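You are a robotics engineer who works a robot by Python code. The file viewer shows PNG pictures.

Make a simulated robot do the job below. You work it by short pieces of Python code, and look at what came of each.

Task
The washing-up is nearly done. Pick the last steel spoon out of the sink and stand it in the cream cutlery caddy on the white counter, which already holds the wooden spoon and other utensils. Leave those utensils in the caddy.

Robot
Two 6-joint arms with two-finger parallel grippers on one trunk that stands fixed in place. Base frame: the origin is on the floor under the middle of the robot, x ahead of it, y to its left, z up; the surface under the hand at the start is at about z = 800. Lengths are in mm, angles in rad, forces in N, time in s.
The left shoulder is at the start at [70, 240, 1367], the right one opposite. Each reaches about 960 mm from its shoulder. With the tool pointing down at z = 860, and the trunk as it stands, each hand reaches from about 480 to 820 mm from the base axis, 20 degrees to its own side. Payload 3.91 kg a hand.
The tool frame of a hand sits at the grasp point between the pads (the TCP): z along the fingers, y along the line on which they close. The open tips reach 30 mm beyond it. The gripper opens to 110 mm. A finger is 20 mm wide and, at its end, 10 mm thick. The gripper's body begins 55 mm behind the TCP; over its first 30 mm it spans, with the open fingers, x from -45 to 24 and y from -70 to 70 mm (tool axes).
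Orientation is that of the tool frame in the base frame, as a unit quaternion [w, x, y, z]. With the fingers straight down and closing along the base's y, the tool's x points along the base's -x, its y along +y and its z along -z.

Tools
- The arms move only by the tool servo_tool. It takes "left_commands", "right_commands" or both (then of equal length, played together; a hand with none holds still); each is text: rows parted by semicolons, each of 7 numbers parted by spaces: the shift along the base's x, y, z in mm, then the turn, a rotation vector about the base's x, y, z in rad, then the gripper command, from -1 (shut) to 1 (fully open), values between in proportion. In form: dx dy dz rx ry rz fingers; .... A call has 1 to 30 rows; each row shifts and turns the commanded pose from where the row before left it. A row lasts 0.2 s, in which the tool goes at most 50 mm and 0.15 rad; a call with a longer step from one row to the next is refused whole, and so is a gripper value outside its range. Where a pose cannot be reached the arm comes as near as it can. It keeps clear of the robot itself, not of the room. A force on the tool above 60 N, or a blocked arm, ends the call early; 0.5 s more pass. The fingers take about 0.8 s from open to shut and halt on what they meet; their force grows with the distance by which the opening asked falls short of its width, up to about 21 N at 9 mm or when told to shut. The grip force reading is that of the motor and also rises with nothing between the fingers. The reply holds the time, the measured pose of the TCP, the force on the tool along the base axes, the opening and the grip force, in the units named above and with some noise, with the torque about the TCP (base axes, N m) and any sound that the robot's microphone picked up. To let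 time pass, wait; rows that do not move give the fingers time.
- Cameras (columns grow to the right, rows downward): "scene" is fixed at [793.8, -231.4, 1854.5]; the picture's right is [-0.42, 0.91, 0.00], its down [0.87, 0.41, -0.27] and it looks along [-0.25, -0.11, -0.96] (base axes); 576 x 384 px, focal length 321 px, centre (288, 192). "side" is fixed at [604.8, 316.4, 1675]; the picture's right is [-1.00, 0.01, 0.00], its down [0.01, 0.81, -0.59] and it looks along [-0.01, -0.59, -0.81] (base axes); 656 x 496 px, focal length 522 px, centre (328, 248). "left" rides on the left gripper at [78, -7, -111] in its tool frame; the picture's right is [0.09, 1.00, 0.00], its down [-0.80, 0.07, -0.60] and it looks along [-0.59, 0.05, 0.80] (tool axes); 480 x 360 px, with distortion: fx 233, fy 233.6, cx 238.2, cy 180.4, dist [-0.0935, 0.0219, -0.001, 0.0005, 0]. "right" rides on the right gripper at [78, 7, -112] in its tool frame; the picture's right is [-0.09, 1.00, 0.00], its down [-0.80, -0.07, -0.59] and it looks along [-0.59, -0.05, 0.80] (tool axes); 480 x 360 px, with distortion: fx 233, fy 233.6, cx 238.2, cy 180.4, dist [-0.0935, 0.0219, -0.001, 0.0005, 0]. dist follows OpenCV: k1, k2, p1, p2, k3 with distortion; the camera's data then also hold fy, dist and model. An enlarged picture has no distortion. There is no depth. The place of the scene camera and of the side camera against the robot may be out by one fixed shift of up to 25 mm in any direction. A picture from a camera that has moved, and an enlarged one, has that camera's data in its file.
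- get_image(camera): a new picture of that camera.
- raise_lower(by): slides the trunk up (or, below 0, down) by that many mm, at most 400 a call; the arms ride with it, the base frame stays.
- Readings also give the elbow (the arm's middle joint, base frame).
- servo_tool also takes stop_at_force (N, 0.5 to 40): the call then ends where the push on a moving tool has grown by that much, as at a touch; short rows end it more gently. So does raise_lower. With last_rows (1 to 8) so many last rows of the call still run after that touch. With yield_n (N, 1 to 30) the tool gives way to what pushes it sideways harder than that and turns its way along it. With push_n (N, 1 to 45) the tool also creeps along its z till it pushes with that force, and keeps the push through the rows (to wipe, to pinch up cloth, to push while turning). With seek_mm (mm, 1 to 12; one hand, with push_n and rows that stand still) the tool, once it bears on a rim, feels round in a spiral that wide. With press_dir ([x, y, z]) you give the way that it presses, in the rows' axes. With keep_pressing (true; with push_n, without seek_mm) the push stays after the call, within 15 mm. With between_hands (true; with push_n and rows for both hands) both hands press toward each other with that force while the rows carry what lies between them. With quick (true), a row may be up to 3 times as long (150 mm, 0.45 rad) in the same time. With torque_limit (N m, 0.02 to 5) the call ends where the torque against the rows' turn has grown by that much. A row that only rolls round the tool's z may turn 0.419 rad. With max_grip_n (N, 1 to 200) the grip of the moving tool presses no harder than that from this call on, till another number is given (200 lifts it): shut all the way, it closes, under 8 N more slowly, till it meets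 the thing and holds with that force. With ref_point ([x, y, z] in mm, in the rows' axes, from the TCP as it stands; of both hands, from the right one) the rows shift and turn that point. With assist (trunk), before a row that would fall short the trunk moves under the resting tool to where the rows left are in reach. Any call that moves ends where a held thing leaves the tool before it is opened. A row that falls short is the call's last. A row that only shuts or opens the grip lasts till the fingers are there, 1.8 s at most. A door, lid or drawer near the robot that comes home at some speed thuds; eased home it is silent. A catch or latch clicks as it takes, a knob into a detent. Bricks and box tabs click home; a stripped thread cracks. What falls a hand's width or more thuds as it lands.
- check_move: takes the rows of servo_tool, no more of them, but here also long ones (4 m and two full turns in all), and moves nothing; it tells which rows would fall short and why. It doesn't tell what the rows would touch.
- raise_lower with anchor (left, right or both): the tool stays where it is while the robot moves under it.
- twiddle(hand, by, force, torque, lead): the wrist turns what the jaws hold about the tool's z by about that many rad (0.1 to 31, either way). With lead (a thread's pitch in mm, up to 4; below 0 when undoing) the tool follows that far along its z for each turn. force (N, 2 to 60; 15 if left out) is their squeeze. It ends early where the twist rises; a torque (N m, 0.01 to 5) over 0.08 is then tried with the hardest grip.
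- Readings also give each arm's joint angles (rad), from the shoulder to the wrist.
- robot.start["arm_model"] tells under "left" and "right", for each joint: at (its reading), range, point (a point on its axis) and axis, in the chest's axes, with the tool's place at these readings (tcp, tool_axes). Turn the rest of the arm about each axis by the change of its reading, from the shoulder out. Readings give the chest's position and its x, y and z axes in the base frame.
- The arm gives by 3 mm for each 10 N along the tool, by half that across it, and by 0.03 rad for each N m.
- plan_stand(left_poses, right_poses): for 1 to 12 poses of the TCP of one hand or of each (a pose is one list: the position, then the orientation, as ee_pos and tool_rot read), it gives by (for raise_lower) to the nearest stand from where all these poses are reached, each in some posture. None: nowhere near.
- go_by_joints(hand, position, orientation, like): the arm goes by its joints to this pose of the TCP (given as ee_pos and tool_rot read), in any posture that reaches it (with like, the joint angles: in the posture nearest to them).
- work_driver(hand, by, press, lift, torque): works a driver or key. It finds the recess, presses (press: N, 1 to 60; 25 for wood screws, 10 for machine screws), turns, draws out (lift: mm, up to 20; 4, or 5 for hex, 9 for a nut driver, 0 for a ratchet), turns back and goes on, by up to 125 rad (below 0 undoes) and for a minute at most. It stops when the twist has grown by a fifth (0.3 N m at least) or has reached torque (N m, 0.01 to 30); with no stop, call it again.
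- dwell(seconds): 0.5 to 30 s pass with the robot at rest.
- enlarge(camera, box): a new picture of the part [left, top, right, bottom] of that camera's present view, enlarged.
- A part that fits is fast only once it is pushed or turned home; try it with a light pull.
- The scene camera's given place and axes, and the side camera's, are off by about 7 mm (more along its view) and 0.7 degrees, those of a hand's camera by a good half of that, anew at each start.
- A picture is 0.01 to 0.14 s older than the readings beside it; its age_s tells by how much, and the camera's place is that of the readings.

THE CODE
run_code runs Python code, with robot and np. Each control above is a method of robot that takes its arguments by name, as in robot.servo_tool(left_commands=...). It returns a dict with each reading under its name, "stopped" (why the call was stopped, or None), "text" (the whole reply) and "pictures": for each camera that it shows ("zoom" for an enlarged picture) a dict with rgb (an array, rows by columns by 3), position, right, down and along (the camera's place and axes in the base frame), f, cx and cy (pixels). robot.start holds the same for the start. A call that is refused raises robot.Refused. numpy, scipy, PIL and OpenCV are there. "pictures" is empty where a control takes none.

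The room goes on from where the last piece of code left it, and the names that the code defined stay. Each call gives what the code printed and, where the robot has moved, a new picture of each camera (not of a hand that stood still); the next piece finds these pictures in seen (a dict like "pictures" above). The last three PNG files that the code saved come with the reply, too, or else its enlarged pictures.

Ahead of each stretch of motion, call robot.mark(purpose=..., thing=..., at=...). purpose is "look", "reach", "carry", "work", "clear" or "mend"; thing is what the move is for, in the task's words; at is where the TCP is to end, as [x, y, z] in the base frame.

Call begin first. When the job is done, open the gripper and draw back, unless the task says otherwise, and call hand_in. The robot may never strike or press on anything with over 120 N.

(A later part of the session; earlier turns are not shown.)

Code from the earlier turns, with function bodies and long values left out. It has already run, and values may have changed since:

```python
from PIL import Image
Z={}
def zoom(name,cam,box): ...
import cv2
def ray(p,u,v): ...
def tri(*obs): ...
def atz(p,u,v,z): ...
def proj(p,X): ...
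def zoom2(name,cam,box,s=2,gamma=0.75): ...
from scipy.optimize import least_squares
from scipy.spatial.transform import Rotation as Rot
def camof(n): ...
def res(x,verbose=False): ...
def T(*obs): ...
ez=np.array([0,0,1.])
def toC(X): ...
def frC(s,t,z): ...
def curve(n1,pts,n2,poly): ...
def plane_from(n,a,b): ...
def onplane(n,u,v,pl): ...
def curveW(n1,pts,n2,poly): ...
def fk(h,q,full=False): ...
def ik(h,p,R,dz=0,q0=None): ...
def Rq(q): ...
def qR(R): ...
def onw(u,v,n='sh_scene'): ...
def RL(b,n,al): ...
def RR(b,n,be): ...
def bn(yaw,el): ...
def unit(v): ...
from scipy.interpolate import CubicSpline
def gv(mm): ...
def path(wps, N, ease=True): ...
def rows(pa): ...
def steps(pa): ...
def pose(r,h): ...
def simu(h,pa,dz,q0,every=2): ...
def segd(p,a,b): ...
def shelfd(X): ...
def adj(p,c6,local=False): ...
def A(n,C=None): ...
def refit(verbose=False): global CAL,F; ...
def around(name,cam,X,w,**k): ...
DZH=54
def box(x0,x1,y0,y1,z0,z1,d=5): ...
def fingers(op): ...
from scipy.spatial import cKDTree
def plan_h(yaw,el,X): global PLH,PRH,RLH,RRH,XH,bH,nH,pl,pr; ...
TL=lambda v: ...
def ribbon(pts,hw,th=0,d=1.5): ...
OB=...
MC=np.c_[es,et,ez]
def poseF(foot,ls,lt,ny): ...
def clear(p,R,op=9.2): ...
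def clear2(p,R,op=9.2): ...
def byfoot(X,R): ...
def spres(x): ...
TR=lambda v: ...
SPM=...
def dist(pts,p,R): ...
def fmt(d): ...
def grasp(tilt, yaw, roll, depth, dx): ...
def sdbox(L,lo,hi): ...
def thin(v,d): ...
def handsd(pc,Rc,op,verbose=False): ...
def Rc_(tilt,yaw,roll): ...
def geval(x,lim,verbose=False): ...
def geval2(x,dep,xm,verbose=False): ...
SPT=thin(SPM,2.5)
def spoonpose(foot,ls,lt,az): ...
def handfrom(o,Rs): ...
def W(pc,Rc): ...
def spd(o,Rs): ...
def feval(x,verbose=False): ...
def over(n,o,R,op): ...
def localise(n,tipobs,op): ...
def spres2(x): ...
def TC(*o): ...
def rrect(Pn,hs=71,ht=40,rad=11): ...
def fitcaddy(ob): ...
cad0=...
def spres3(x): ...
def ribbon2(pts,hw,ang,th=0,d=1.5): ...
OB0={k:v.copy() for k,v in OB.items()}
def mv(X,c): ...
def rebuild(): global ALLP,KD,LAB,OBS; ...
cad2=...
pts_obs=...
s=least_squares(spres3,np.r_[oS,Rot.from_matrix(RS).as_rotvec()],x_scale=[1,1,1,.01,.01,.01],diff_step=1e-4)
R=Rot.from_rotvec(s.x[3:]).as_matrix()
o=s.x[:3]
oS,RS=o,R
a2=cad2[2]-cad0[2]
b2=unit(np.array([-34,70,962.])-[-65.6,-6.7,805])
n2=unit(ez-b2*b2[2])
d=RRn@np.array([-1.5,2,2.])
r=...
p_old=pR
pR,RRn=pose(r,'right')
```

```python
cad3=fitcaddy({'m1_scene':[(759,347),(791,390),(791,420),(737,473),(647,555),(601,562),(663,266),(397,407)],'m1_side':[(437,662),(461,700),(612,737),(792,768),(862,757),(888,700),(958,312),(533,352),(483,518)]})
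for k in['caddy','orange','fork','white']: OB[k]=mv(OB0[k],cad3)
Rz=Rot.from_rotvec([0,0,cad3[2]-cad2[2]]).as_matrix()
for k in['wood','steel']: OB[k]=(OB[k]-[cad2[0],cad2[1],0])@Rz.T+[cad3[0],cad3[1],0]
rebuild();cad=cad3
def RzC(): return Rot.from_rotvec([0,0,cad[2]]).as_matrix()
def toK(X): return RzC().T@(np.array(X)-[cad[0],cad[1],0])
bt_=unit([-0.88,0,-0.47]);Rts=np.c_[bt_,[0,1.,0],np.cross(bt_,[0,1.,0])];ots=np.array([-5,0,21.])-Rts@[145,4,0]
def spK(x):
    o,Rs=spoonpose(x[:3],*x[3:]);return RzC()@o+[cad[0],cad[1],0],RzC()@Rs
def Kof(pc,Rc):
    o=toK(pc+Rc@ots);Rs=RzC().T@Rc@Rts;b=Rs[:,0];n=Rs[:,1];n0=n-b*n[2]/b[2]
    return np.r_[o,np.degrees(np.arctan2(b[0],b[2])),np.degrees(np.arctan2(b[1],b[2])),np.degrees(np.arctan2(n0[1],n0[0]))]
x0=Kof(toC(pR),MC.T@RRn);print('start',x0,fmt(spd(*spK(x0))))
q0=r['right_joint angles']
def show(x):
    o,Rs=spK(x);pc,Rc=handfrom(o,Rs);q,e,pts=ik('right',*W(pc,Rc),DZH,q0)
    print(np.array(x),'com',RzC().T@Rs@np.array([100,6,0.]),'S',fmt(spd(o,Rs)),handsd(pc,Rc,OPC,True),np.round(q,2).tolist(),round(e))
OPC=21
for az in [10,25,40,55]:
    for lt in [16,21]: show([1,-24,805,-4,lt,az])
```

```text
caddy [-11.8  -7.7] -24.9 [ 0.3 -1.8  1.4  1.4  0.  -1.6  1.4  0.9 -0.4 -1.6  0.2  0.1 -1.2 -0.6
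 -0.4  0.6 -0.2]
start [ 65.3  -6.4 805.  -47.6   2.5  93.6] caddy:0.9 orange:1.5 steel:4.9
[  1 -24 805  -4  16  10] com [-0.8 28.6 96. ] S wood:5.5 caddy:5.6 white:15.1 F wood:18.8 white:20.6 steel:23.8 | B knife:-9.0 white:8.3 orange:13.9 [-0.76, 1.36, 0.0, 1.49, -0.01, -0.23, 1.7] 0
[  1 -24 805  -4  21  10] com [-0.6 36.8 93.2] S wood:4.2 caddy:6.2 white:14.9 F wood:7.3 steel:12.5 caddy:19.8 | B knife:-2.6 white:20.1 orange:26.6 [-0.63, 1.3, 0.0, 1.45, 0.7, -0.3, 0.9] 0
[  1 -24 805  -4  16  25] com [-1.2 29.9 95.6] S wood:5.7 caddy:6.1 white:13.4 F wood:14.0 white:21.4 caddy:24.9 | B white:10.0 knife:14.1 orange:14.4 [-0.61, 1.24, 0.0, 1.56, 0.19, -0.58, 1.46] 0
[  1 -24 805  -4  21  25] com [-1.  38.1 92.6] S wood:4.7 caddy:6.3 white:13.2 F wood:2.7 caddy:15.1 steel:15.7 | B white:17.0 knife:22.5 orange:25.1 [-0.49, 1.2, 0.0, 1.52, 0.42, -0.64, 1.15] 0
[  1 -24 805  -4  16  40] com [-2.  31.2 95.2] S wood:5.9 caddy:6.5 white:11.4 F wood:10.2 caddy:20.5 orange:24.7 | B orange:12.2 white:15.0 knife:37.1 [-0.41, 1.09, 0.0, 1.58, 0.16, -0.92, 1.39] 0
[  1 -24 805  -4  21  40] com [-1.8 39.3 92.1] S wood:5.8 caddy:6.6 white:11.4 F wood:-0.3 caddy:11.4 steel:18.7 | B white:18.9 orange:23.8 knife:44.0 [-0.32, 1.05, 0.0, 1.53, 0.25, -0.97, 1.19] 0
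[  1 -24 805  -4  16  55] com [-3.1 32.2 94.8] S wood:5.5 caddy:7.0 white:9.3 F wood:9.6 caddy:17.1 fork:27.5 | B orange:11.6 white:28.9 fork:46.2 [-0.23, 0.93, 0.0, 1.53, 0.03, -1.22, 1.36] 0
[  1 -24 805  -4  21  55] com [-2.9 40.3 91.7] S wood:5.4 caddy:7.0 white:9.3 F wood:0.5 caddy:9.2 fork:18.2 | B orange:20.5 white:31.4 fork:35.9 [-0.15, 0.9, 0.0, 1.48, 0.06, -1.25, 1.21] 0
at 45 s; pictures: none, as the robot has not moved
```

```python
from scipy.optimize import minimize
xF=np.array([2,-25,808,-5,19.5,30.])
KDall=cKDTree(np.concatenate([OB[k] for k in['steel','wood','white','orange','fork','caddy']]))
def interp(K,n):
    K=np.array(K);u=np.linspace(0,1,len(K));return CubicSpline(u,K,bc_type='natural')(np.linspace(0,1,n))
def pres(v,x0,xF,Kinit,n=19):
    K=np.r_[[x0],v.reshape(-1,6),[xF]];e=[]
    for x in interp(K,n)[1:-1]:
        o,Rs=spK(x);pc,Rc=handfrom(o,Rs);d=KDall.query(SPT@Rs.T+o,distance_upper_bound=12)[0];df,db=handsd(pc,Rc,11)
        e+=[max(0,8-min(d[SPT[:,0]<40].min(),12)),max(0,8-min(d[(SPT[:,0]>=40)&(SPT[:,0]<116)].min(),12)),max(0,7-min(d[SPT[:,0]>=116].min(),12)),max(0,7-df),max(0,13-db),max(0,809-x[2])]
    return np.r_[e,0.25*np.diff(K,2,axis=0).ravel(),0.03*(v-Kinit.ravel())]
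Kinit=np.array([[46,-4,810,-40,2,90],[26,-5,810,-28,3,80],[10,-9,810,-15,7,62],[3,-17,810,-7,13,44]],float)
s=least_squares(pres,Kinit.ravel(),args=(x0,xF,Kinit),diff_step=None,x_scale=1.0,max_nfev=25,jac=lambda v,*a:np.array([(pres(v+0.4*e,*a)-pres(v-0.4*e,*a))/0.8 for e in np.eye(len(v))]).T)
KK=np.r_[[x0],s.x.reshape(-1,6),[xF]];OPC=11
XS=interp(KK,16)
for x in XS: show(x)
```

```text
[ 65.3  -6.4 805.  -47.6   2.5  93.6] com [-73.8   8.9  67.1] S caddy:0.9 orange:1.5 steel:4.9 F steel:-0.1 white:3.5 caddy:16.9 | B wood:8.3 wall:12.1 knife:14.2 [0.06, 0.98, 0.0, 1.08, 0.75, -1.39, 1.49] 0
[ 51.5  -6.9 807.1 -41.4   3.2  89.4] com [-65.9  10.2  74.7] S orange:4.8 caddy:7.0 steel:7.3 F steel:6.7 white:10.2 caddy:18.4 | B wood:16.0 knife:16.8 wall:16.9 [0.0, 0.99, 0.0, 1.18, 0.67, -1.37, 1.54] 0
[ 38.8  -7.3 809.1 -35.6   4.1  85.1] com [-57.5  11.9  81.2] S wood:7.1 orange:9.2 steel:10.7 F steel:13.5 white:17.1 caddy:20.2 | B knife:19.8 orange:21.2 wood:22.3 [-0.05, 1.0, 0.0, 1.26, 0.57, -1.36, 1.58] 0
[ 28.3  -7.5 810.5 -30.2   5.4  80.8] com [-49.2  14.1  86.1] S wood:7.3 white:9.1 steel:13.0 F steel:13.8 caddy:20.9 white:23.6 | B orange:21.4 knife:23.6 white:25.3 [-0.08, 1.01, 0.0, 1.33, 0.48, -1.34, 1.59] 0
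[ 20.7  -7.3 811.3 -25.5   7.1  76.3] com [-41.4  17.   89.7] S white:8.0 wood:8.2 steel:15.0 F steel:13.0 caddy:21.6 wood:29.6 | B orange:21.7 white:27.0 knife:28.4 [-0.11, 1.0, 0.0, 1.37, 0.39, -1.32, 1.58] 0
[ 15.6  -7.1 811.6 -21.4   9.   71.7] com [-34.2  20.2  92. ] S white:7.8 wood:8.9 steel:12.7 F steel:11.1 caddy:22.1 wood:25.0 | B orange:21.9 white:28.1 knife:33.6 [-0.13, 0.99, 0.0, 1.41, 0.32, -1.3, 1.54] 0
[ 12.   -7.2 811.6 -17.7  10.7  67.1] com [-27.5  23.3  93.5] S white:8.0 wood:9.3 steel:9.9 F steel:8.8 wood:21.5 caddy:22.5 | B orange:21.9 white:28.7 fork:34.0 [-0.15, 0.98, 0.0, 1.44, 0.25, -1.27, 1.5] 0
[  9.1  -8.  811.6 -14.2  12.2  62.5] com [-21.2  25.7  94.5] S steel:7.7 white:8.2 wood:9.2 F steel:11.0 wood:19.9 caddy:23.0 | B orange:21.5 white:28.7 fork:37.2 [-0.18, 0.98, 0.0, 1.47, 0.21, -1.23, 1.46] 0
[  6.5  -9.3 811.6 -11.2  13.3  57.9] com [-15.7  27.6  95. ] S steel:7.3 white:8.4 wood:8.6 F steel:15.5 wood:16.8 caddy:23.4 | B orange:21.2 white:28.1 fork:42.3 [-0.21, 0.99, 0.0, 1.5, 0.17, -1.19, 1.43] 0
[  4.4 -10.9 811.5  -8.9  14.3  53.4] com [-11.3  29.2  95.2] S wood:8.1 steel:8.4 white:8.4 F wood:14.2 steel:18.6 caddy:23.3 | B orange:21.6 white:26.6 knife:45.9 [-0.25, 1.0, 0.0, 1.52, 0.16, -1.14, 1.4] 0
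[  2.4 -12.6 811.2  -7.4  15.4  49.1] com [-8.3 30.7 95. ] S wood:7.9 white:7.9 steel:10.1 F wood:12.3 steel:20.4 caddy:22.8 | B orange:22.7 white:23.6 knife:44.3 [-0.29, 1.03, 0.0, 1.53, 0.17, -1.07, 1.37] 0
[  1.  -14.6 810.8  -6.5  16.4  44.9] com [-6.5 32.1 94.7] S white:7.6 wood:7.8 steel:11.5 F wood:11.3 steel:20.2 caddy:22.1 | B white:20.9 orange:24.3 knife:41.3 [-0.33, 1.06, 0.0, 1.54, 0.2, -1.0, 1.34] 0
[  0.2 -16.8 810.2  -6.   17.3  40.9] com [-5.3 33.4 94.3] S white:7.9 wood:7.9 steel:13.1 F wood:10.5 steel:19.8 caddy:21.4 | B white:19.5 orange:25.4 knife:37.8 [-0.37, 1.09, 0.0, 1.54, 0.24, -0.93, 1.32] 0
[  0.3 -19.4 809.6  -5.6  18.1  37.1] com [-4.4 34.4 94. ] S wood:7.7 white:9.0 caddy:11.4 F wood:9.8 steel:20.1 caddy:21.0 | B white:19.0 orange:25.4 knife:33.9 [-0.41, 1.13, 0.0, 1.55, 0.27, -0.86, 1.3] 0
[  1.  -22.1 808.8  -5.3  18.8  33.5] com [-3.6 35.3 93.7] S wood:7.2 caddy:8.5 white:10.7 F wood:9.6 steel:20.8 caddy:21.0 | B white:18.2 orange:25.3 knife:29.7 [-0.45, 1.16, 0.0, 1.55, 0.31, -0.79, 1.29] 0
[  2.  -25.  808.   -5.   19.5  30. ] com [-3.  36.1 93.4] S wood:5.5 caddy:5.6 white:12.7 F wood:10.1 caddy:21.3 steel:21.6 | B white:17.3 orange:24.4 knife:25.9 [-0.49, 1.19, 0.0, 1.55, 0.34, -0.72, 1.27] 0
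at 45 s; pictures: none, as the robot has not moved
```

```python
def pathX(XS,first=None):
    HP=[W(*handfrom(*spK(x))) for x in XS]
    if first is not None: HP[0]=first
    return np.array([h[0] for h in HP]),Rot.from_matrix(np.array([h[1] for h in HP])),np.zeros(len(HP))
cs=CubicSpline(np.linspace(0,1,len(KK)),KK,bc_type='natural')
pr=pathX(cs(np.array([0,0.15,0.5,0.95,1.45,1.9,2.2])/15),(pR,RRn));print(steps(pr))
PF2=W(*handfrom(*spK(xF)))[0]
robot.mark(purpose='mend',thing='steel spoon, to stand upright in the caddy',at=[float(x) for x in PF2.round(1)])
r=robot.servo_tool(right_commands=rows(pr),max_grip_n=12);print(r['stopped']);print(r['text'])
pR,RRn=pose(r,'right');xk=Kof(toC(pR),MC.T@RRn);print(xk)
zoom2('m2_left','left',[88,60,152,130],s=3,gamma=0.6)
zoom2('m2_right','right',[130,10,360,205],s=3,gamma=0.6);zoom2('m2_side','side',[360,35,450,110],gamma=0.6);zoom2('m2_scene','scene',[146,72,246,139],gamma=0.6)
for n in['m2_right','m2_side','m2_scene']: over(n,pR+RRn@ots,RRn@Rts,r['right_opening'])
```

```text
(np.float64(5.3), np.float64(0.059))
None
clock: 46.1
left_ee_pos: [642.7, 116.5, 1214.4]
left_tool_rot: [0.349, 0.541, 0.718, -0.265]
left_wrist_force: [0.5, 0.7, 0.8]
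left_ft_torque: [0.01, 0.0, -0.01]
left_opening: 109.4
left_grip_force: 0.1
left_joint angles: [0.62, 0.061, 0.0, 1.71, 0.969, -1.833, -0.801]
left_elbow: [323.3, 264.8, 1101.7]
right_ee_pos: [400.6, -777.0, 943.7]
right_tool_rot: [0.147, 0.742, 0.629, -0.182]
right_wrist_force: [-0.1, 0.3, -0.3]
right_ft_torque: [-0.05, 0.0, -0.02]
right_opening: 8.9
right_grip_force: 11.9
right_joint angles: [-0.045, 1.0, 0.0, 1.272, 0.548, -1.354, 1.583]
right_elbow: [80.3, -582.6, 1198.1]
right joints allow a turn about the tool's z of: [1.396, -4.538]
trunk travel left (down, up): [-916.0, 24.0]
chest position: [4.2, -2.7, 1420.5]
chest axes: [[1.0, 0.0, -0.0024], [0.0, 1.0, 0.0017], [0.0024, -0.0017, 1.0]]
[ 37.1  -7.7 808.3 -34.7   4.7  84.5]
at 46 s; pictures: scene, right, side, m2_right.png, m2_side.png, m2_scene.png
```

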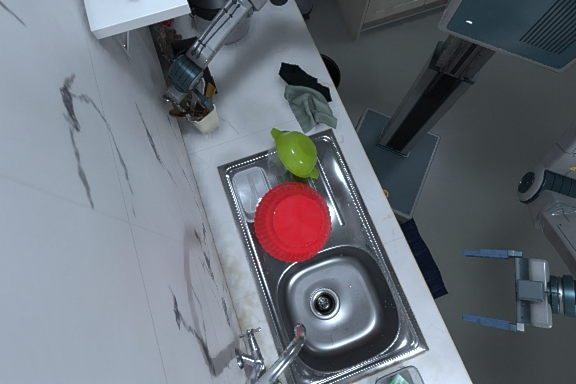

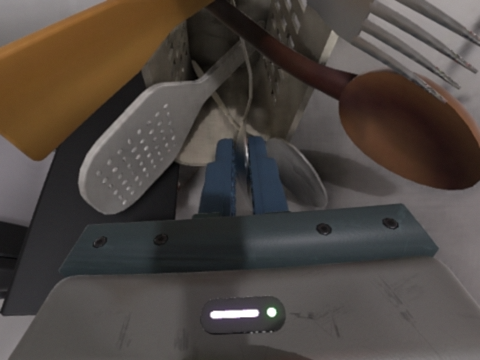

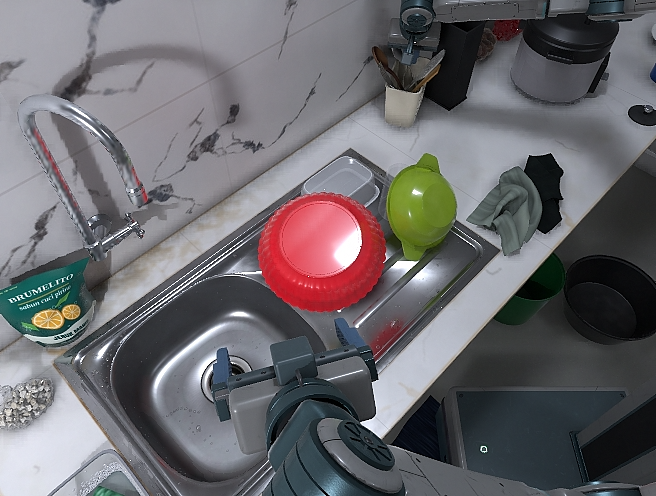

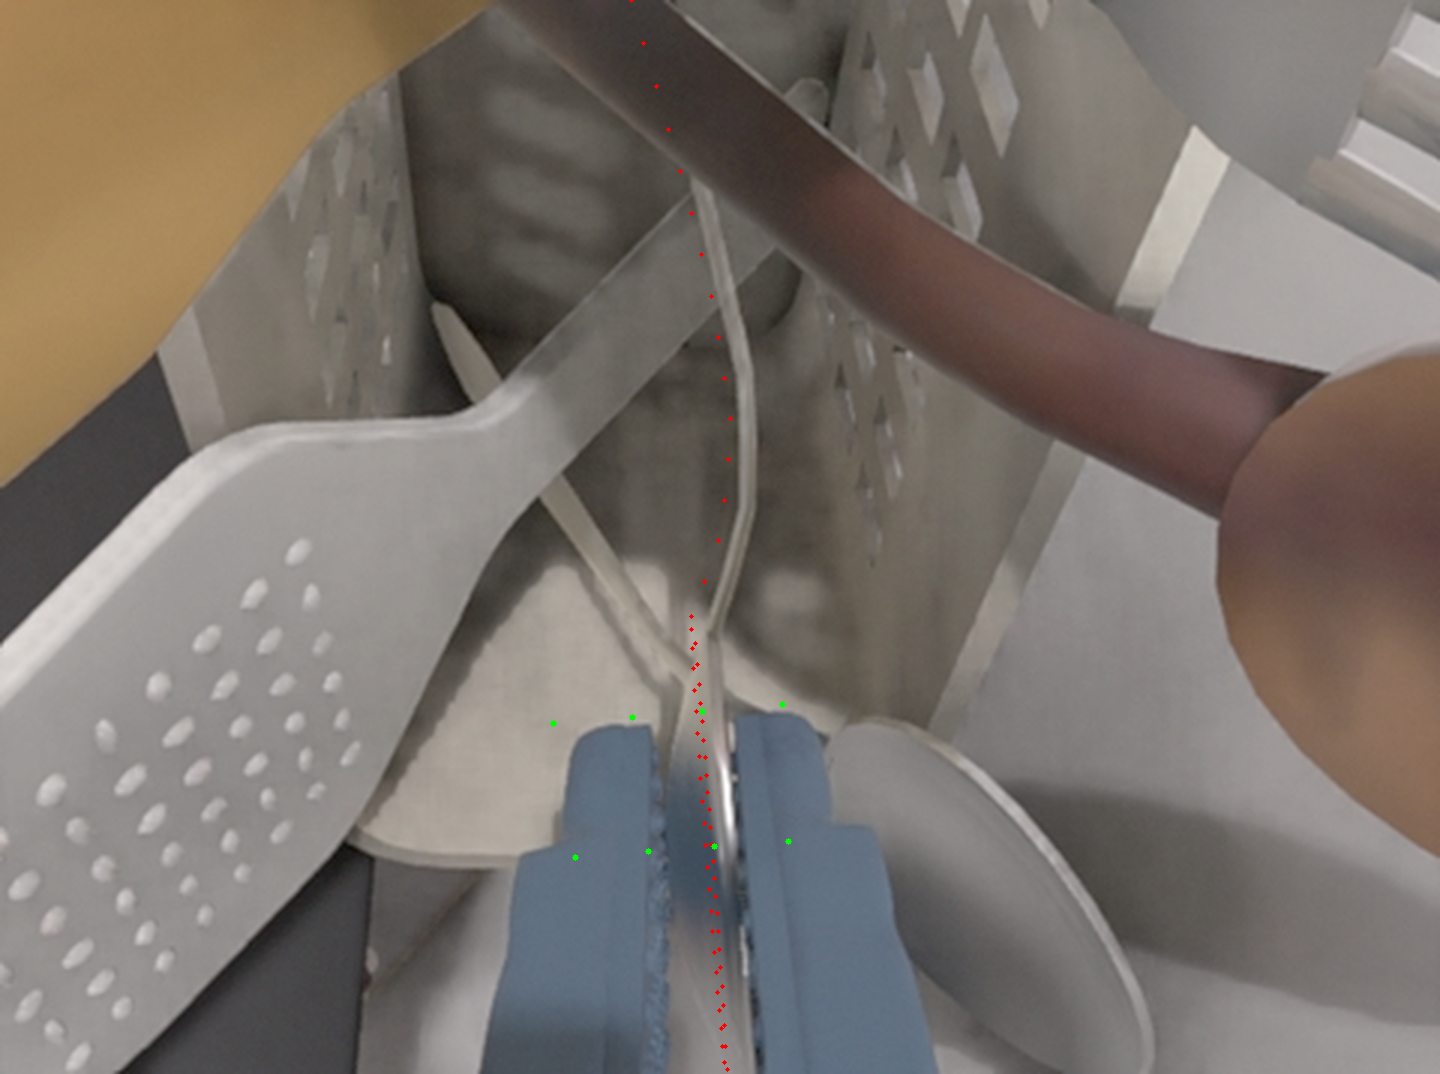

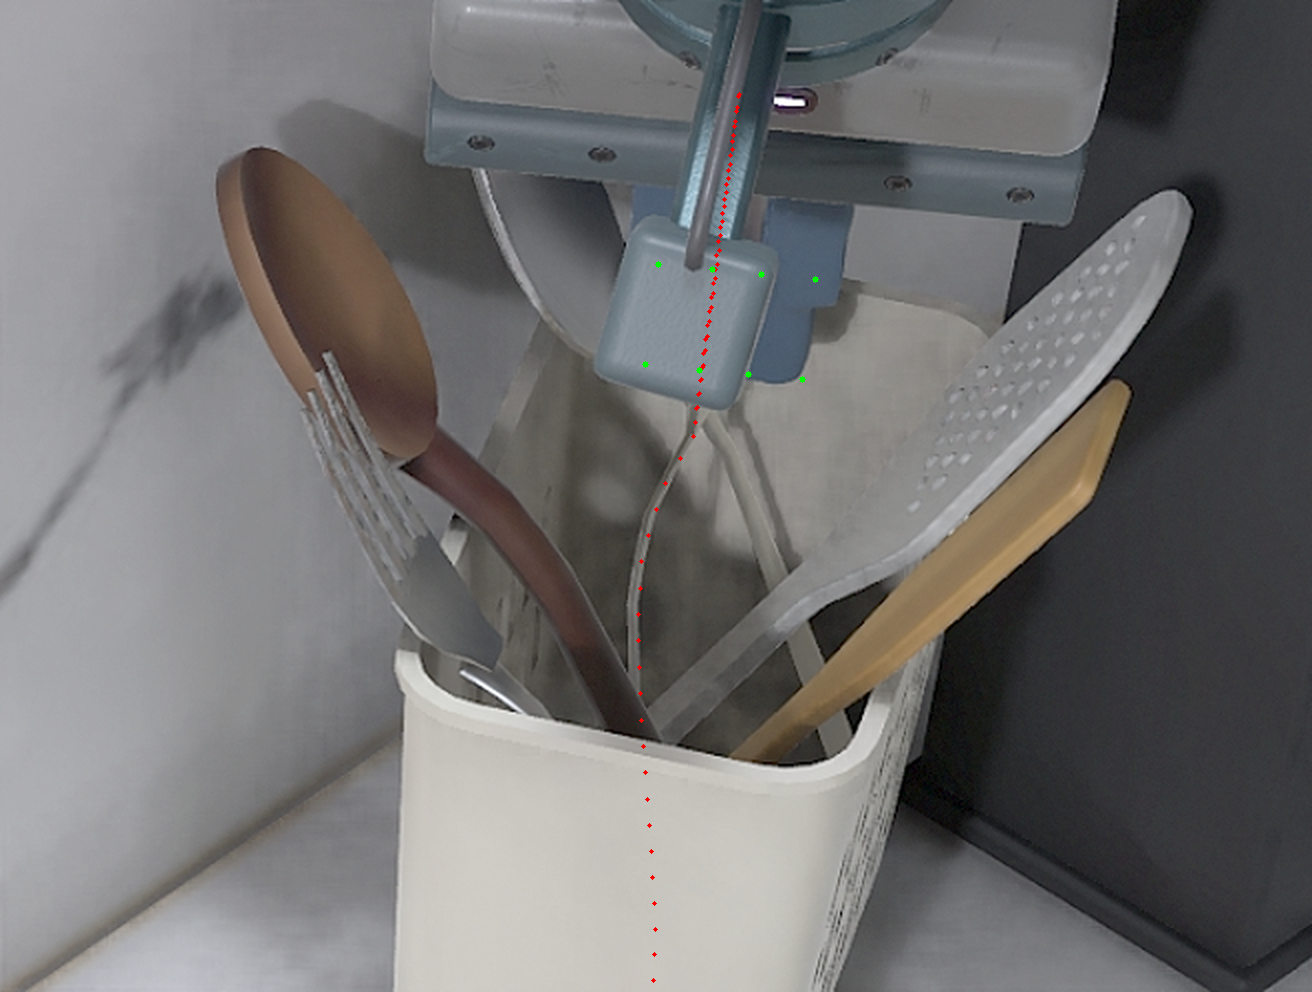

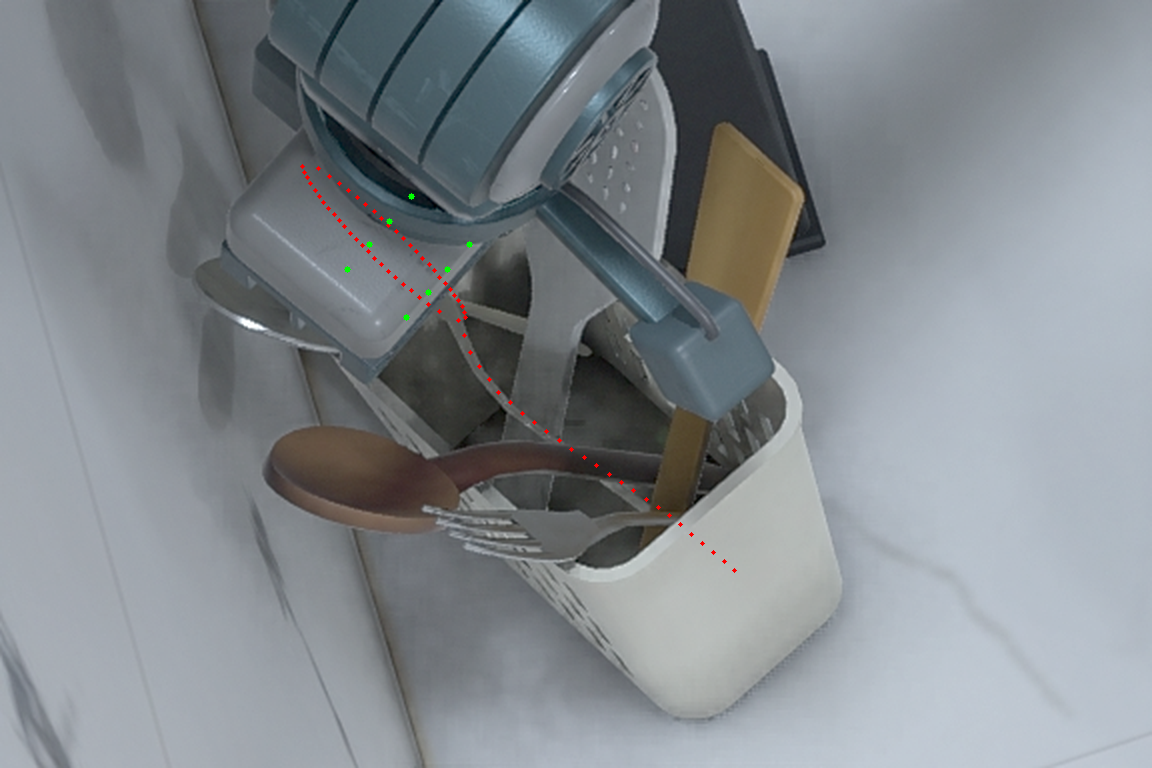

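```python
cad4=fitcaddy({'m2_scene':[(782,400),(782,430),(728,481),(640,556),(592,568),(385,408),(520,524)],'m2_side':[(417,655),(440,692),(595,731),(772,764),(843,753),(873,695),(950,313),(530,362),(478,500)]})
cadp=cad;cad=cad4
def TK(*o): X,e=T(*o);return toK(toC(X)),e
print('wneck',TK(('m2_scene',447,474),('m2_side',420,445),('m2_right',1262,440)),'wtip',TK(('m2_scene',264,468),('m2_side',255,148)))
def curveK(n1,pts,n2,poly):
    poly=np.array(poly,float);dense=np.concatenate([np.linspace(poly[i],poly[i+1],40) for i in range(len(poly)-1)])
    for u,v in pts:
        best=min(((T((n1,u,v),(n2,a,b)),a,b) for a,b in dense),key=lambda r:r[0][1].sum());print('  ',(u,v),toK(toC(best[0][0])),best[0][1])
print('wood');curveK('m2_scene',[(500,458),(560,456),(620,463),(660,469),(720,477)],'m2_side',[(420,445),(495,515),(555,590),(600,670),(635,735),(700,860)])
print('white shoulder',TK(('m2_scene',586,322),('m2_side',830,597),('m2_right',480,410)))
print('white +s edge');curveK('m2_scene',[(575,360),(563,430),(550,500)],'m2_side',[(830,597),(760,670),(680,742),(590,830)])
print('white foot',toK(toC(atz(A('m2_right'),812,85,806))),'steel foot',toK(toC(atz(A('m2_right'),438,305,805))),TK(('m2_scene',591,353),('m2_right',438,305)))
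print('steel +s edge',TK(('m2_scene',250,325),('m2_side',505,262),('m2_right',1020,830)),TK(('m2_scene',197,272),('m2_right',1150,1060)))
for k in['caddy','orange','fork','white']: OB[k]=mv(OB0[k],cad)
def frK(X): return np.array(X,float)@RzC().T+[cad[0],cad[1],0]
for k in['wood','steel']: OB[k]=(OB[k]-[cadp[0],cadp[1],0])@Rot.from_rotvec([0,0,cad[2]-cadp[2]]).as_matrix().T+[cad[0],cad[1],0]
rebuild()
def overOB(n):
    im=Z[n]['rgb'].copy()
    for k in ['steel','wood','white','orange','fork']:
        for x in OB[k][::7]: cv2.circle(im,tuple(int(a) for a in proj(A(n),frC(*x))),1,(0,255,255) if k!='steel' else (255,255,0),-1)
    Image.fromarray(im).save('ov_'+n+'.png')
overOB('m2_scene');overOB('m2_side')
```

```text
caddy [-11.4  -5.5] -23.0 [-1.8  1.3  1.5  0.1 -2.3  1.8  1.1 -0.7 -1.4  0.1 -0.4 -0.8  0.3 -1.1
 -0.6 -0.9]
wneck (array([ 23. ,  48.2, 927.7]), array([0.9, 1.4, 0.9])) wtip (array([ 13.7,  86.1, 972.3]), array([0.5, 0.5]))
wood
   (500, 458) [ 12.3  28.6 899.8] [0. 0.]
   (560, 456) [  2.5   9.4 864.3] [0. 0.]
   (620, 463) [  2.4  -6.2 839.5] [0. 0.]
   (660, 469) [ 16.3 -11.7 844.8] [0.3 0.3]
   (720, 477) [ 46.8 -15.7 869.3] [1.2 1.2]
white shoulder (array([-13.2, -21.8, 884.1]), array([1.3, 2.6, 3.1]))
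white +s edge
   (575, 360) [-15.7 -15.1 867.6] [0. 0.]
   (563, 430) [-14.6  -0.8 846.3] [0.1 0.1]
   (550, 500) [-14.9  13.6 822.7] [0.1 0.1]
white foot [-17.6  28.3 806. ] steel foot [-57.3 -33.2 805. ] (array([-39.9, -29.5, 828.2]), array([0.6, 0.6]))
steel +s edge (array([-58.7,  52.4, 914.6]), array([3.8, 3.7, 3.8])) (array([-51. ,  59.9, 956.6]), array([4.8, 4.8]))
at 46 s; pictures: ov_m2_scene.png, ov_m2_side.png
```

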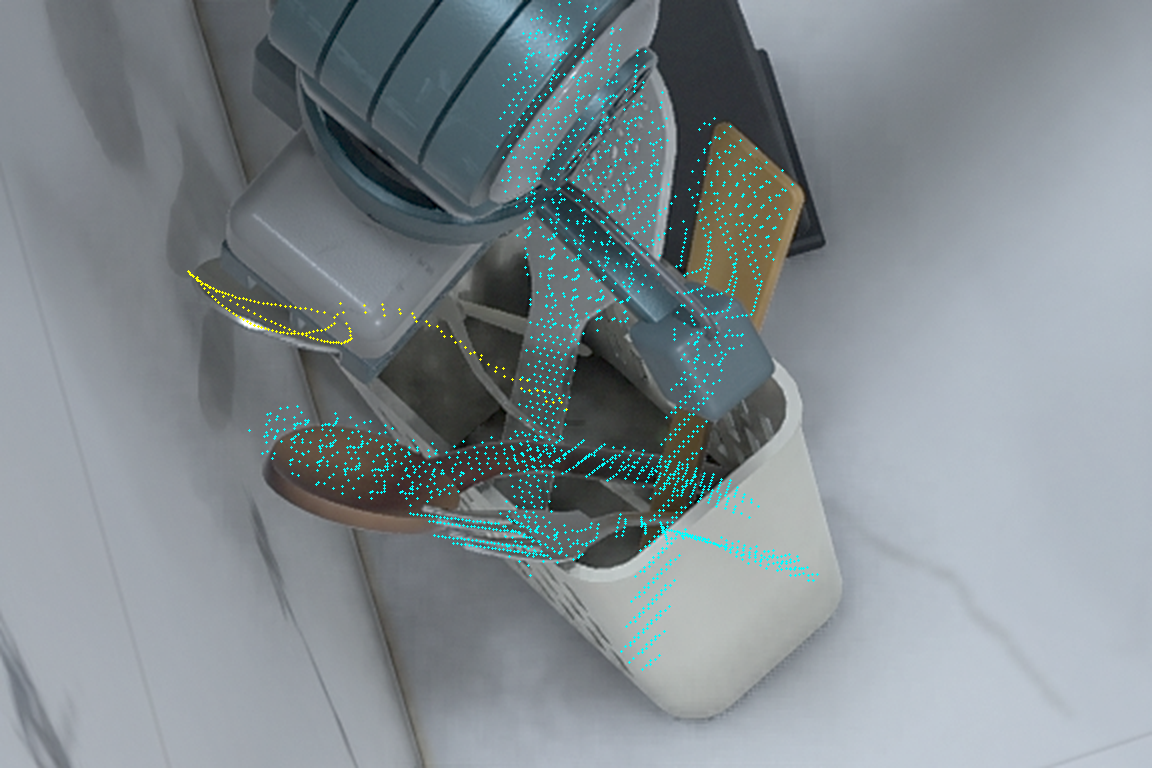

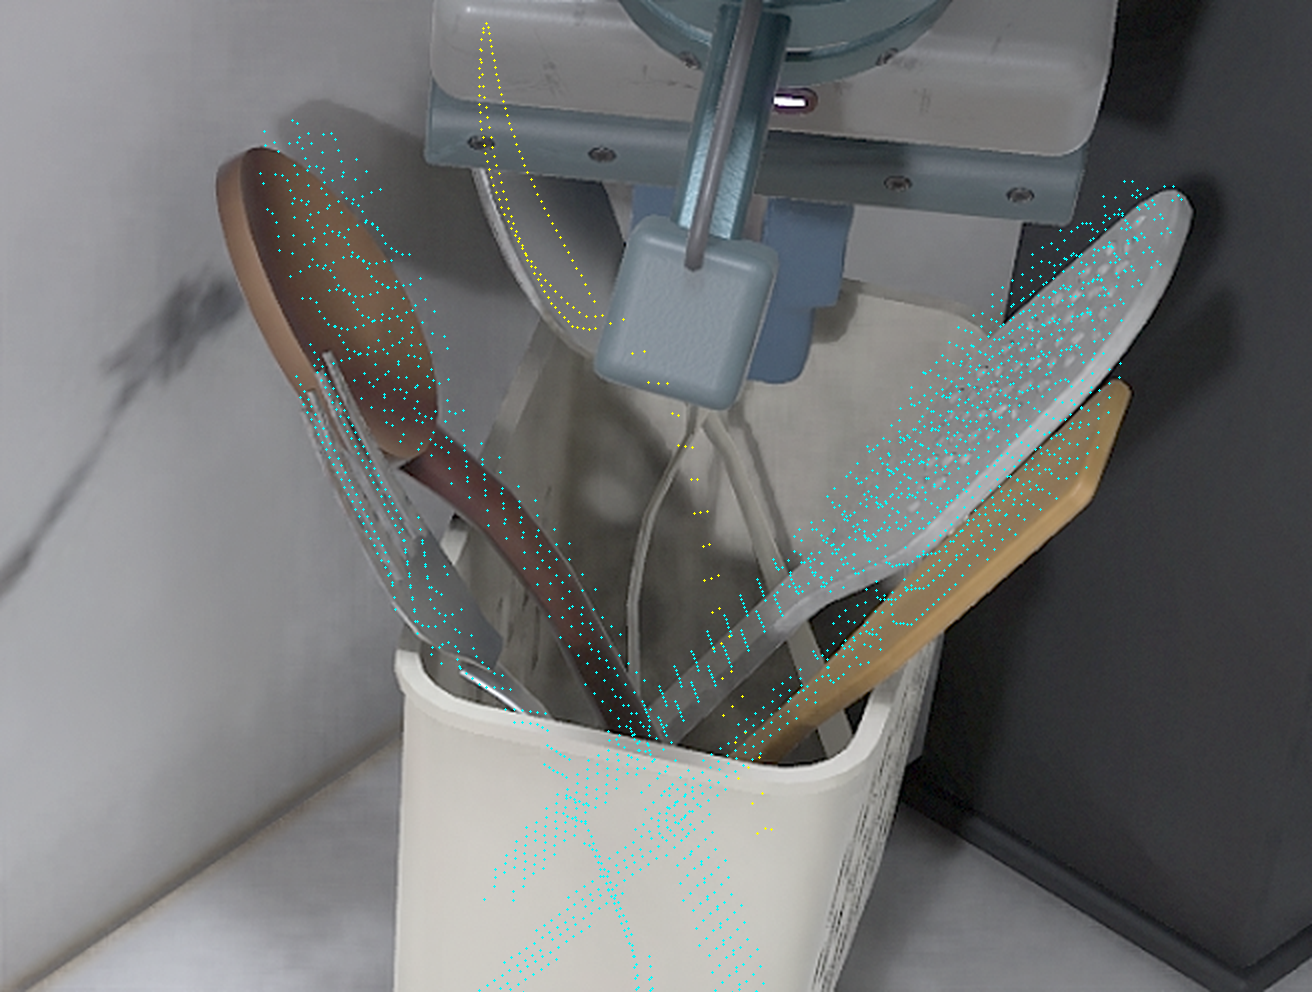

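```python
b2=unit(np.array([-50,62,957.])-[-55,-31,805]);n2=unit(ez-b2*b2[2]);OB['steel']=frK(SPM@np.c_[b2,n2,np.cross(b2,n2)].T+[-55,-28,803])
OB['wood']=frK(ribbon2([(14,-30,804),(17,-8,853),(19,11,885),(20,27,908),(21,47,927),(20,55,936),(17,69,953),(15,81,967),(14,86,973)],[7,7,6.5,5.5,6,16,20,14,3],0,2.5))
rebuild()
xk=Kof(toC(pR),MC.T@RRn)
KK=np.array([xk,[19,-7.3,811,-25,7.1,76],[8.5,-7.6,811.5,-15.5,11.5,65],[1.8,-11,811.5,-8.3,14.3,53.4],[-1.5,-15,811,-5.2,16.6,44],[-2.5,-19,810,-4.2,18,37]])
cs=CubicSpline([0,0.25,0.48,0.69,0.86,1],KK,bc_type='natural')
tt=np.linspace(0,1,1001);v=np.clip(np.minimum(tt,1-tt)/0.2,0,1);c=np.cumsum(v);u=np.interp(np.linspace(0,1,15),tt,c/c[-1])
XS=cs(u);OPC=11
mins=[]
for x in XS[::2]: show(x)
for x in XS: o,Rs=spK(x);mins.append(min(min(spd(o,Rs).values()),*handsd(*handfrom(o,Rs),11)))
pr=pathX(XS,(pR,RRn));print(steps(pr),min(mins));assert min(mins)>4
r=robot.servo_tool(right_commands=rows(pr));print(r['stopped']);print(r['text'])
pR,RRn=pose(r,'right');xk=Kof(toC(pR),MC.T@RRn);print(xk)
zoom2('m3_right','right',[100,0,390,210],s=3,gamma=0.6);zoom2('m3_side','side',[360,35,450,110],gamma=0.6);zoom2('m3_scene','scene',[150,76,240,136],gamma=0.6)
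for n in['m3_right','m3_side','m3_scene']: over(n,pR+RRn@ots,RRn@Rts,r['right_opening'])
```

```text
[ 37.3 -11.1 808.3 -34.6   6.   82.6] com [-55.7  14.6  82. ] S wood:4.5 steel:8.2 white:10.0 F steel:9.3 white:17.2 caddy:20.5 | B orange:20.7 knife:20.8 white:21.2 [-0.05, 1.0, 0.0, 1.27, 0.55, -1.36, 1.58] 0
[ 32.2  -9.9 809.2 -32.2   6.   81.3] com [-52.1  14.8  84.3] S wood:5.2 white:9.2 steel:9.7 F steel:9.7 caddy:20.4 white:20.5 | B orange:21.1 white:22.7 knife:22.8 [-0.06, 1.0, 0.0, 1.29, 0.51, -1.36, 1.59] 0
[ 20.   -7.5 810.9 -25.7   6.9  76.6] com [-41.7  16.6  89.6] S white:6.9 wood:7.6 steel:12.1 F steel:9.7 caddy:21.7 white:29.2 | B orange:21.5 white:25.7 knife:28.9 [-0.09, 0.99, 0.0, 1.35, 0.38, -1.34, 1.59] 0
[ 11.1  -7.1 811.5 -18.3  10.2  68.6] com [-28.7  22.3  93.4] S white:6.4 steel:7.3 wood:8.8 F steel:7.2 caddy:22.5 wood:25.1 | B orange:21.9 white:28.0 fork:33.3 [-0.12, 0.97, 0.0, 1.41, 0.25, -1.31, 1.52] 0
[  4.7  -9.1 811.5 -11.4  13.1  59. ] com [-16.   27.3  95.1] S steel:4.0 white:6.3 wood:8.1 F steel:12.6 wood:21.0 caddy:23.4 | B orange:21.5 white:27.4 fork:39.8 [-0.18, 0.97, 0.0, 1.48, 0.16, -1.23, 1.43] 0
[ -0.  -12.7 811.4  -6.5  15.4  49. ] com [-6.9 30.7 95.1] S white:6.0 wood:6.8 steel:8.5 F wood:15.5 steel:18.9 caddy:23.0 | B orange:22.8 white:23.5 knife:46.0 [-0.26, 1.01, 0.0, 1.52, 0.15, -1.11, 1.37] 0
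[ -2.2 -17.1 810.5  -4.6  17.4  40.1] com [-2.9 33.5 94.4] S wood:6.4 white:6.5 steel:13.5 F wood:12.7 steel:18.4 caddy:21.7 | B white:19.9 orange:25.2 knife:40.4 [-0.35, 1.07, 0.0, 1.54, 0.21, -0.96, 1.31] 0
[ -2.5 -19.  810.   -4.2  18.   37. ] com [-2.1 34.2 94.1] S wood:6.7 white:7.1 caddy:11.9 F wood:12.3 steel:18.4 caddy:21.4 | B white:19.5 orange:25.3 knife:36.9 [-0.38, 1.1, 0.0, 1.54, 0.24, -0.9, 1.3] 0
(np.float64(6.7), np.float64(0.103)) 4.021339039982248
None
clock: 49.2
left_ee_pos: [642.9, 116.5, 1214.2]
left_tool_rot: [0.349, 0.54, 0.718, -0.266]
left_wrist_force: [-1.0, -0.2, 0.0]
left_ft_torque: [-0.01, 0.02, 0.02]
left_opening: 109.4
left_grip_force: 0.1
left_joint angles: [0.62, 0.061, 0.0, 1.71, 0.969, -1.833, -0.801]
left_elbow: [323.3, 264.8, 1101.7]
right_ee_pos: [421.8, -748.7, 957.4]
right_tool_rot: [0.319, 0.386, 0.838, -0.219]
right_wrist_force: [-1.0, -0.4, 0.5]
right_ft_torque: [-0.01, 0.03, 0.02]
right_opening: 8.9
right_grip_force: 12.6
right_joint angles: [-0.372, 1.089, 0.0, 1.543, 0.223, -0.904, 1.302]
right_elbow: [20.8, -602.6, 1236.7]
right joints allow a turn about the tool's z of: [1.571, -4.189]
trunk travel left (down, up): [-916.0, 24.0]
chest position: [4.2, -2.6, 1420.5]
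chest axes: [[1.0, 0.0, -0.0024], [0.0, 1.0, 0.0017], [0.0024, -0.0017, 1.0]]
[ -1.5 -16.5 808.9  -4.3  17.7  37.1]
at 49 s; pictures: scene, right, side, m3_right.png, m3_side.png, m3_scene.png
```

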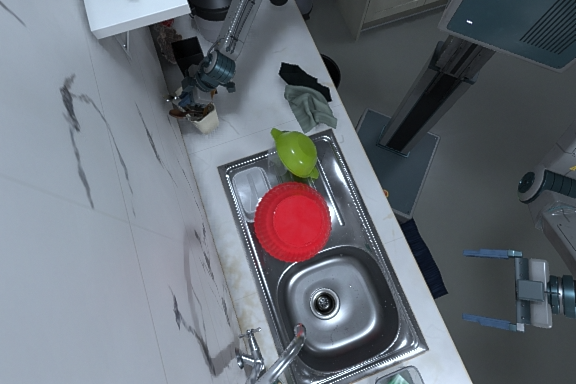

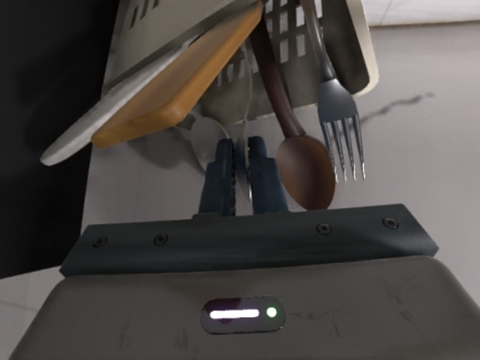

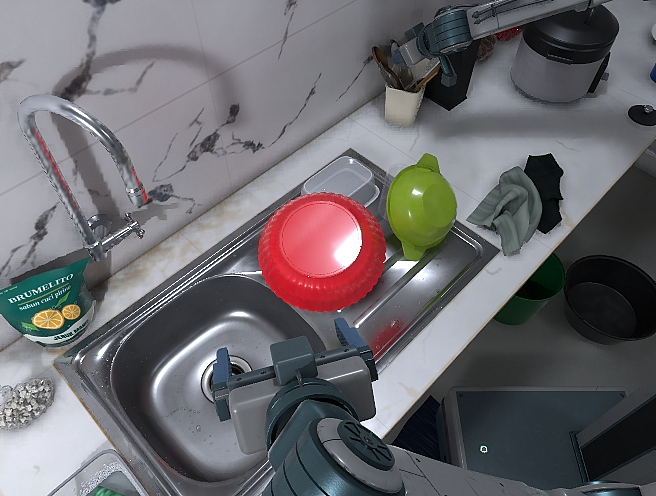

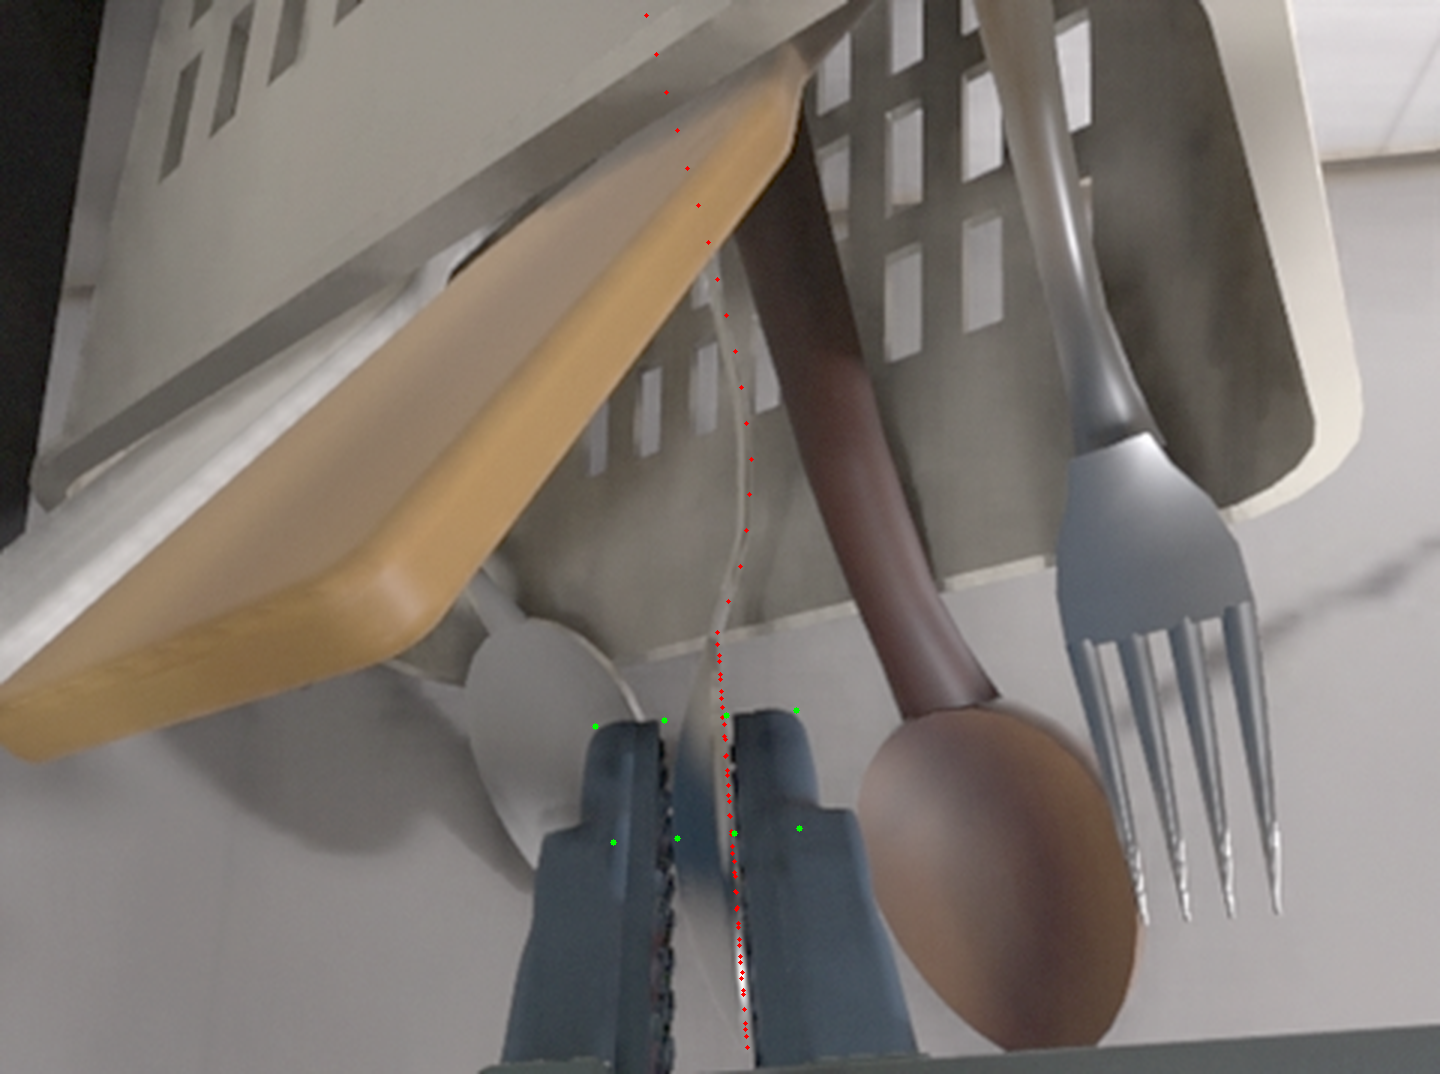

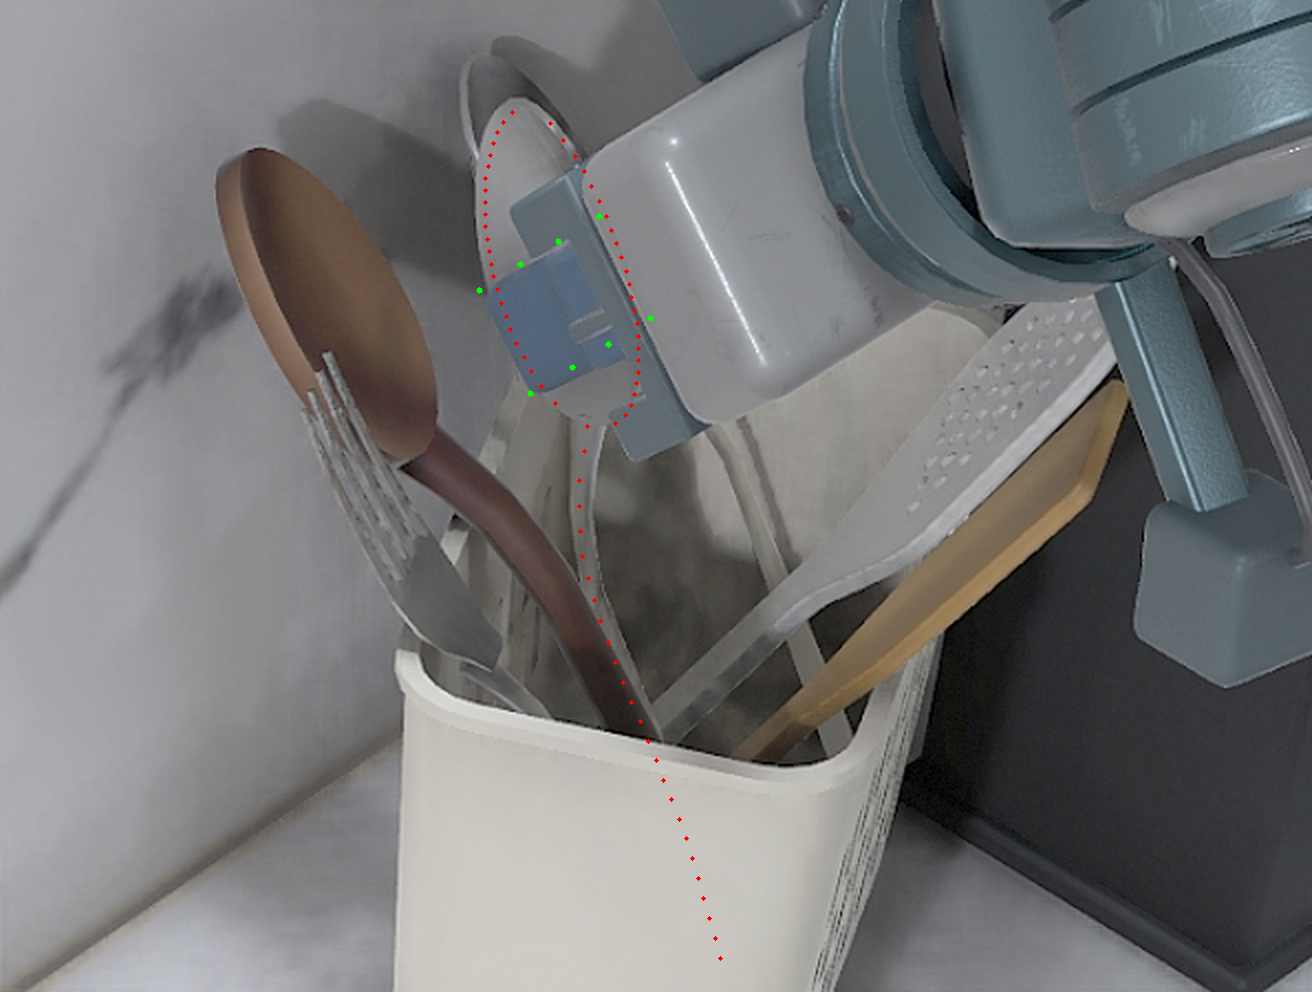

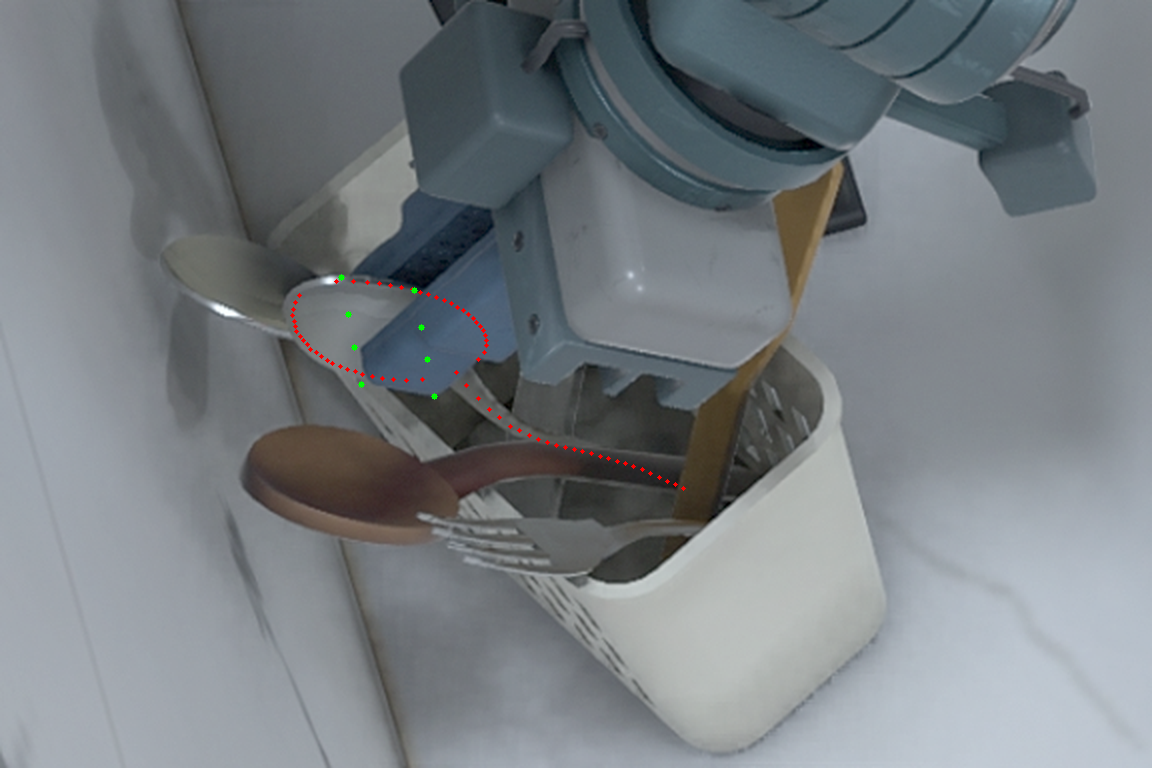

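```python
import inspect
OPC=21
show(xk)
for x in [[-2,-25,803,-4,20,30],[-3,-27,803,-4,21,30],[-2,-25,803,-4,20,37]]:
    show(x)
zoom2('side_z1','side',[350,28,480,132],2)
zoom2('scene_z1','scene',[146,72,246,139],2)
zoom2('right_z1','right',[100,0,390,210],2)
```

```text
[ -1.5 -16.5 808.9  -4.3  17.7  37.1] com [-2.2 33.7 94.3] S wood:6.2 white:7.8 caddy:12.1 F wood:6.2 steel:17.2 caddy:18.7 | B white:18.5 orange:24.0 knife:38.5 [-0.37, 1.09, 0.0, 1.54, 0.23, -0.9, 1.29] 0
[ -2 -25 803  -4  20  30] com [-1.3 36.9 93.1] S caddy:5.3 wood:6.4 white:10.0 F wood:6.3 caddy:14.5 steel:14.8 | B white:13.3 orange:22.4 knife:27.6 [-0.44, 1.14, 0.0, 1.52, 0.33, -0.76, 1.22] 0
[ -3 -27 803  -4  21  30] com [-1.2 38.5 92.5] S caddy:3.3 wood:7.4 white:9.3 F wood:6.5 steel:13.6 caddy:13.7 | B white:14.3 orange:23.7 knife:27.1 [-0.43, 1.14, 0.0, 1.51, 0.36, -0.77, 1.18] 0
[ -2 -25 803  -4  20  37] com [-1.6 37.5 92.9] S caddy:5.4 wood:6.2 white:9.1 F wood:6.2 caddy:12.5 steel:15.8 | B white:14.1 orange:21.2 knife:37.5 [-0.35, 1.07, 0.0, 1.52, 0.26, -0.92, 1.23] 0
at 49 s; pictures: side_z1.png, scene_z1.png, right_z1.png
```

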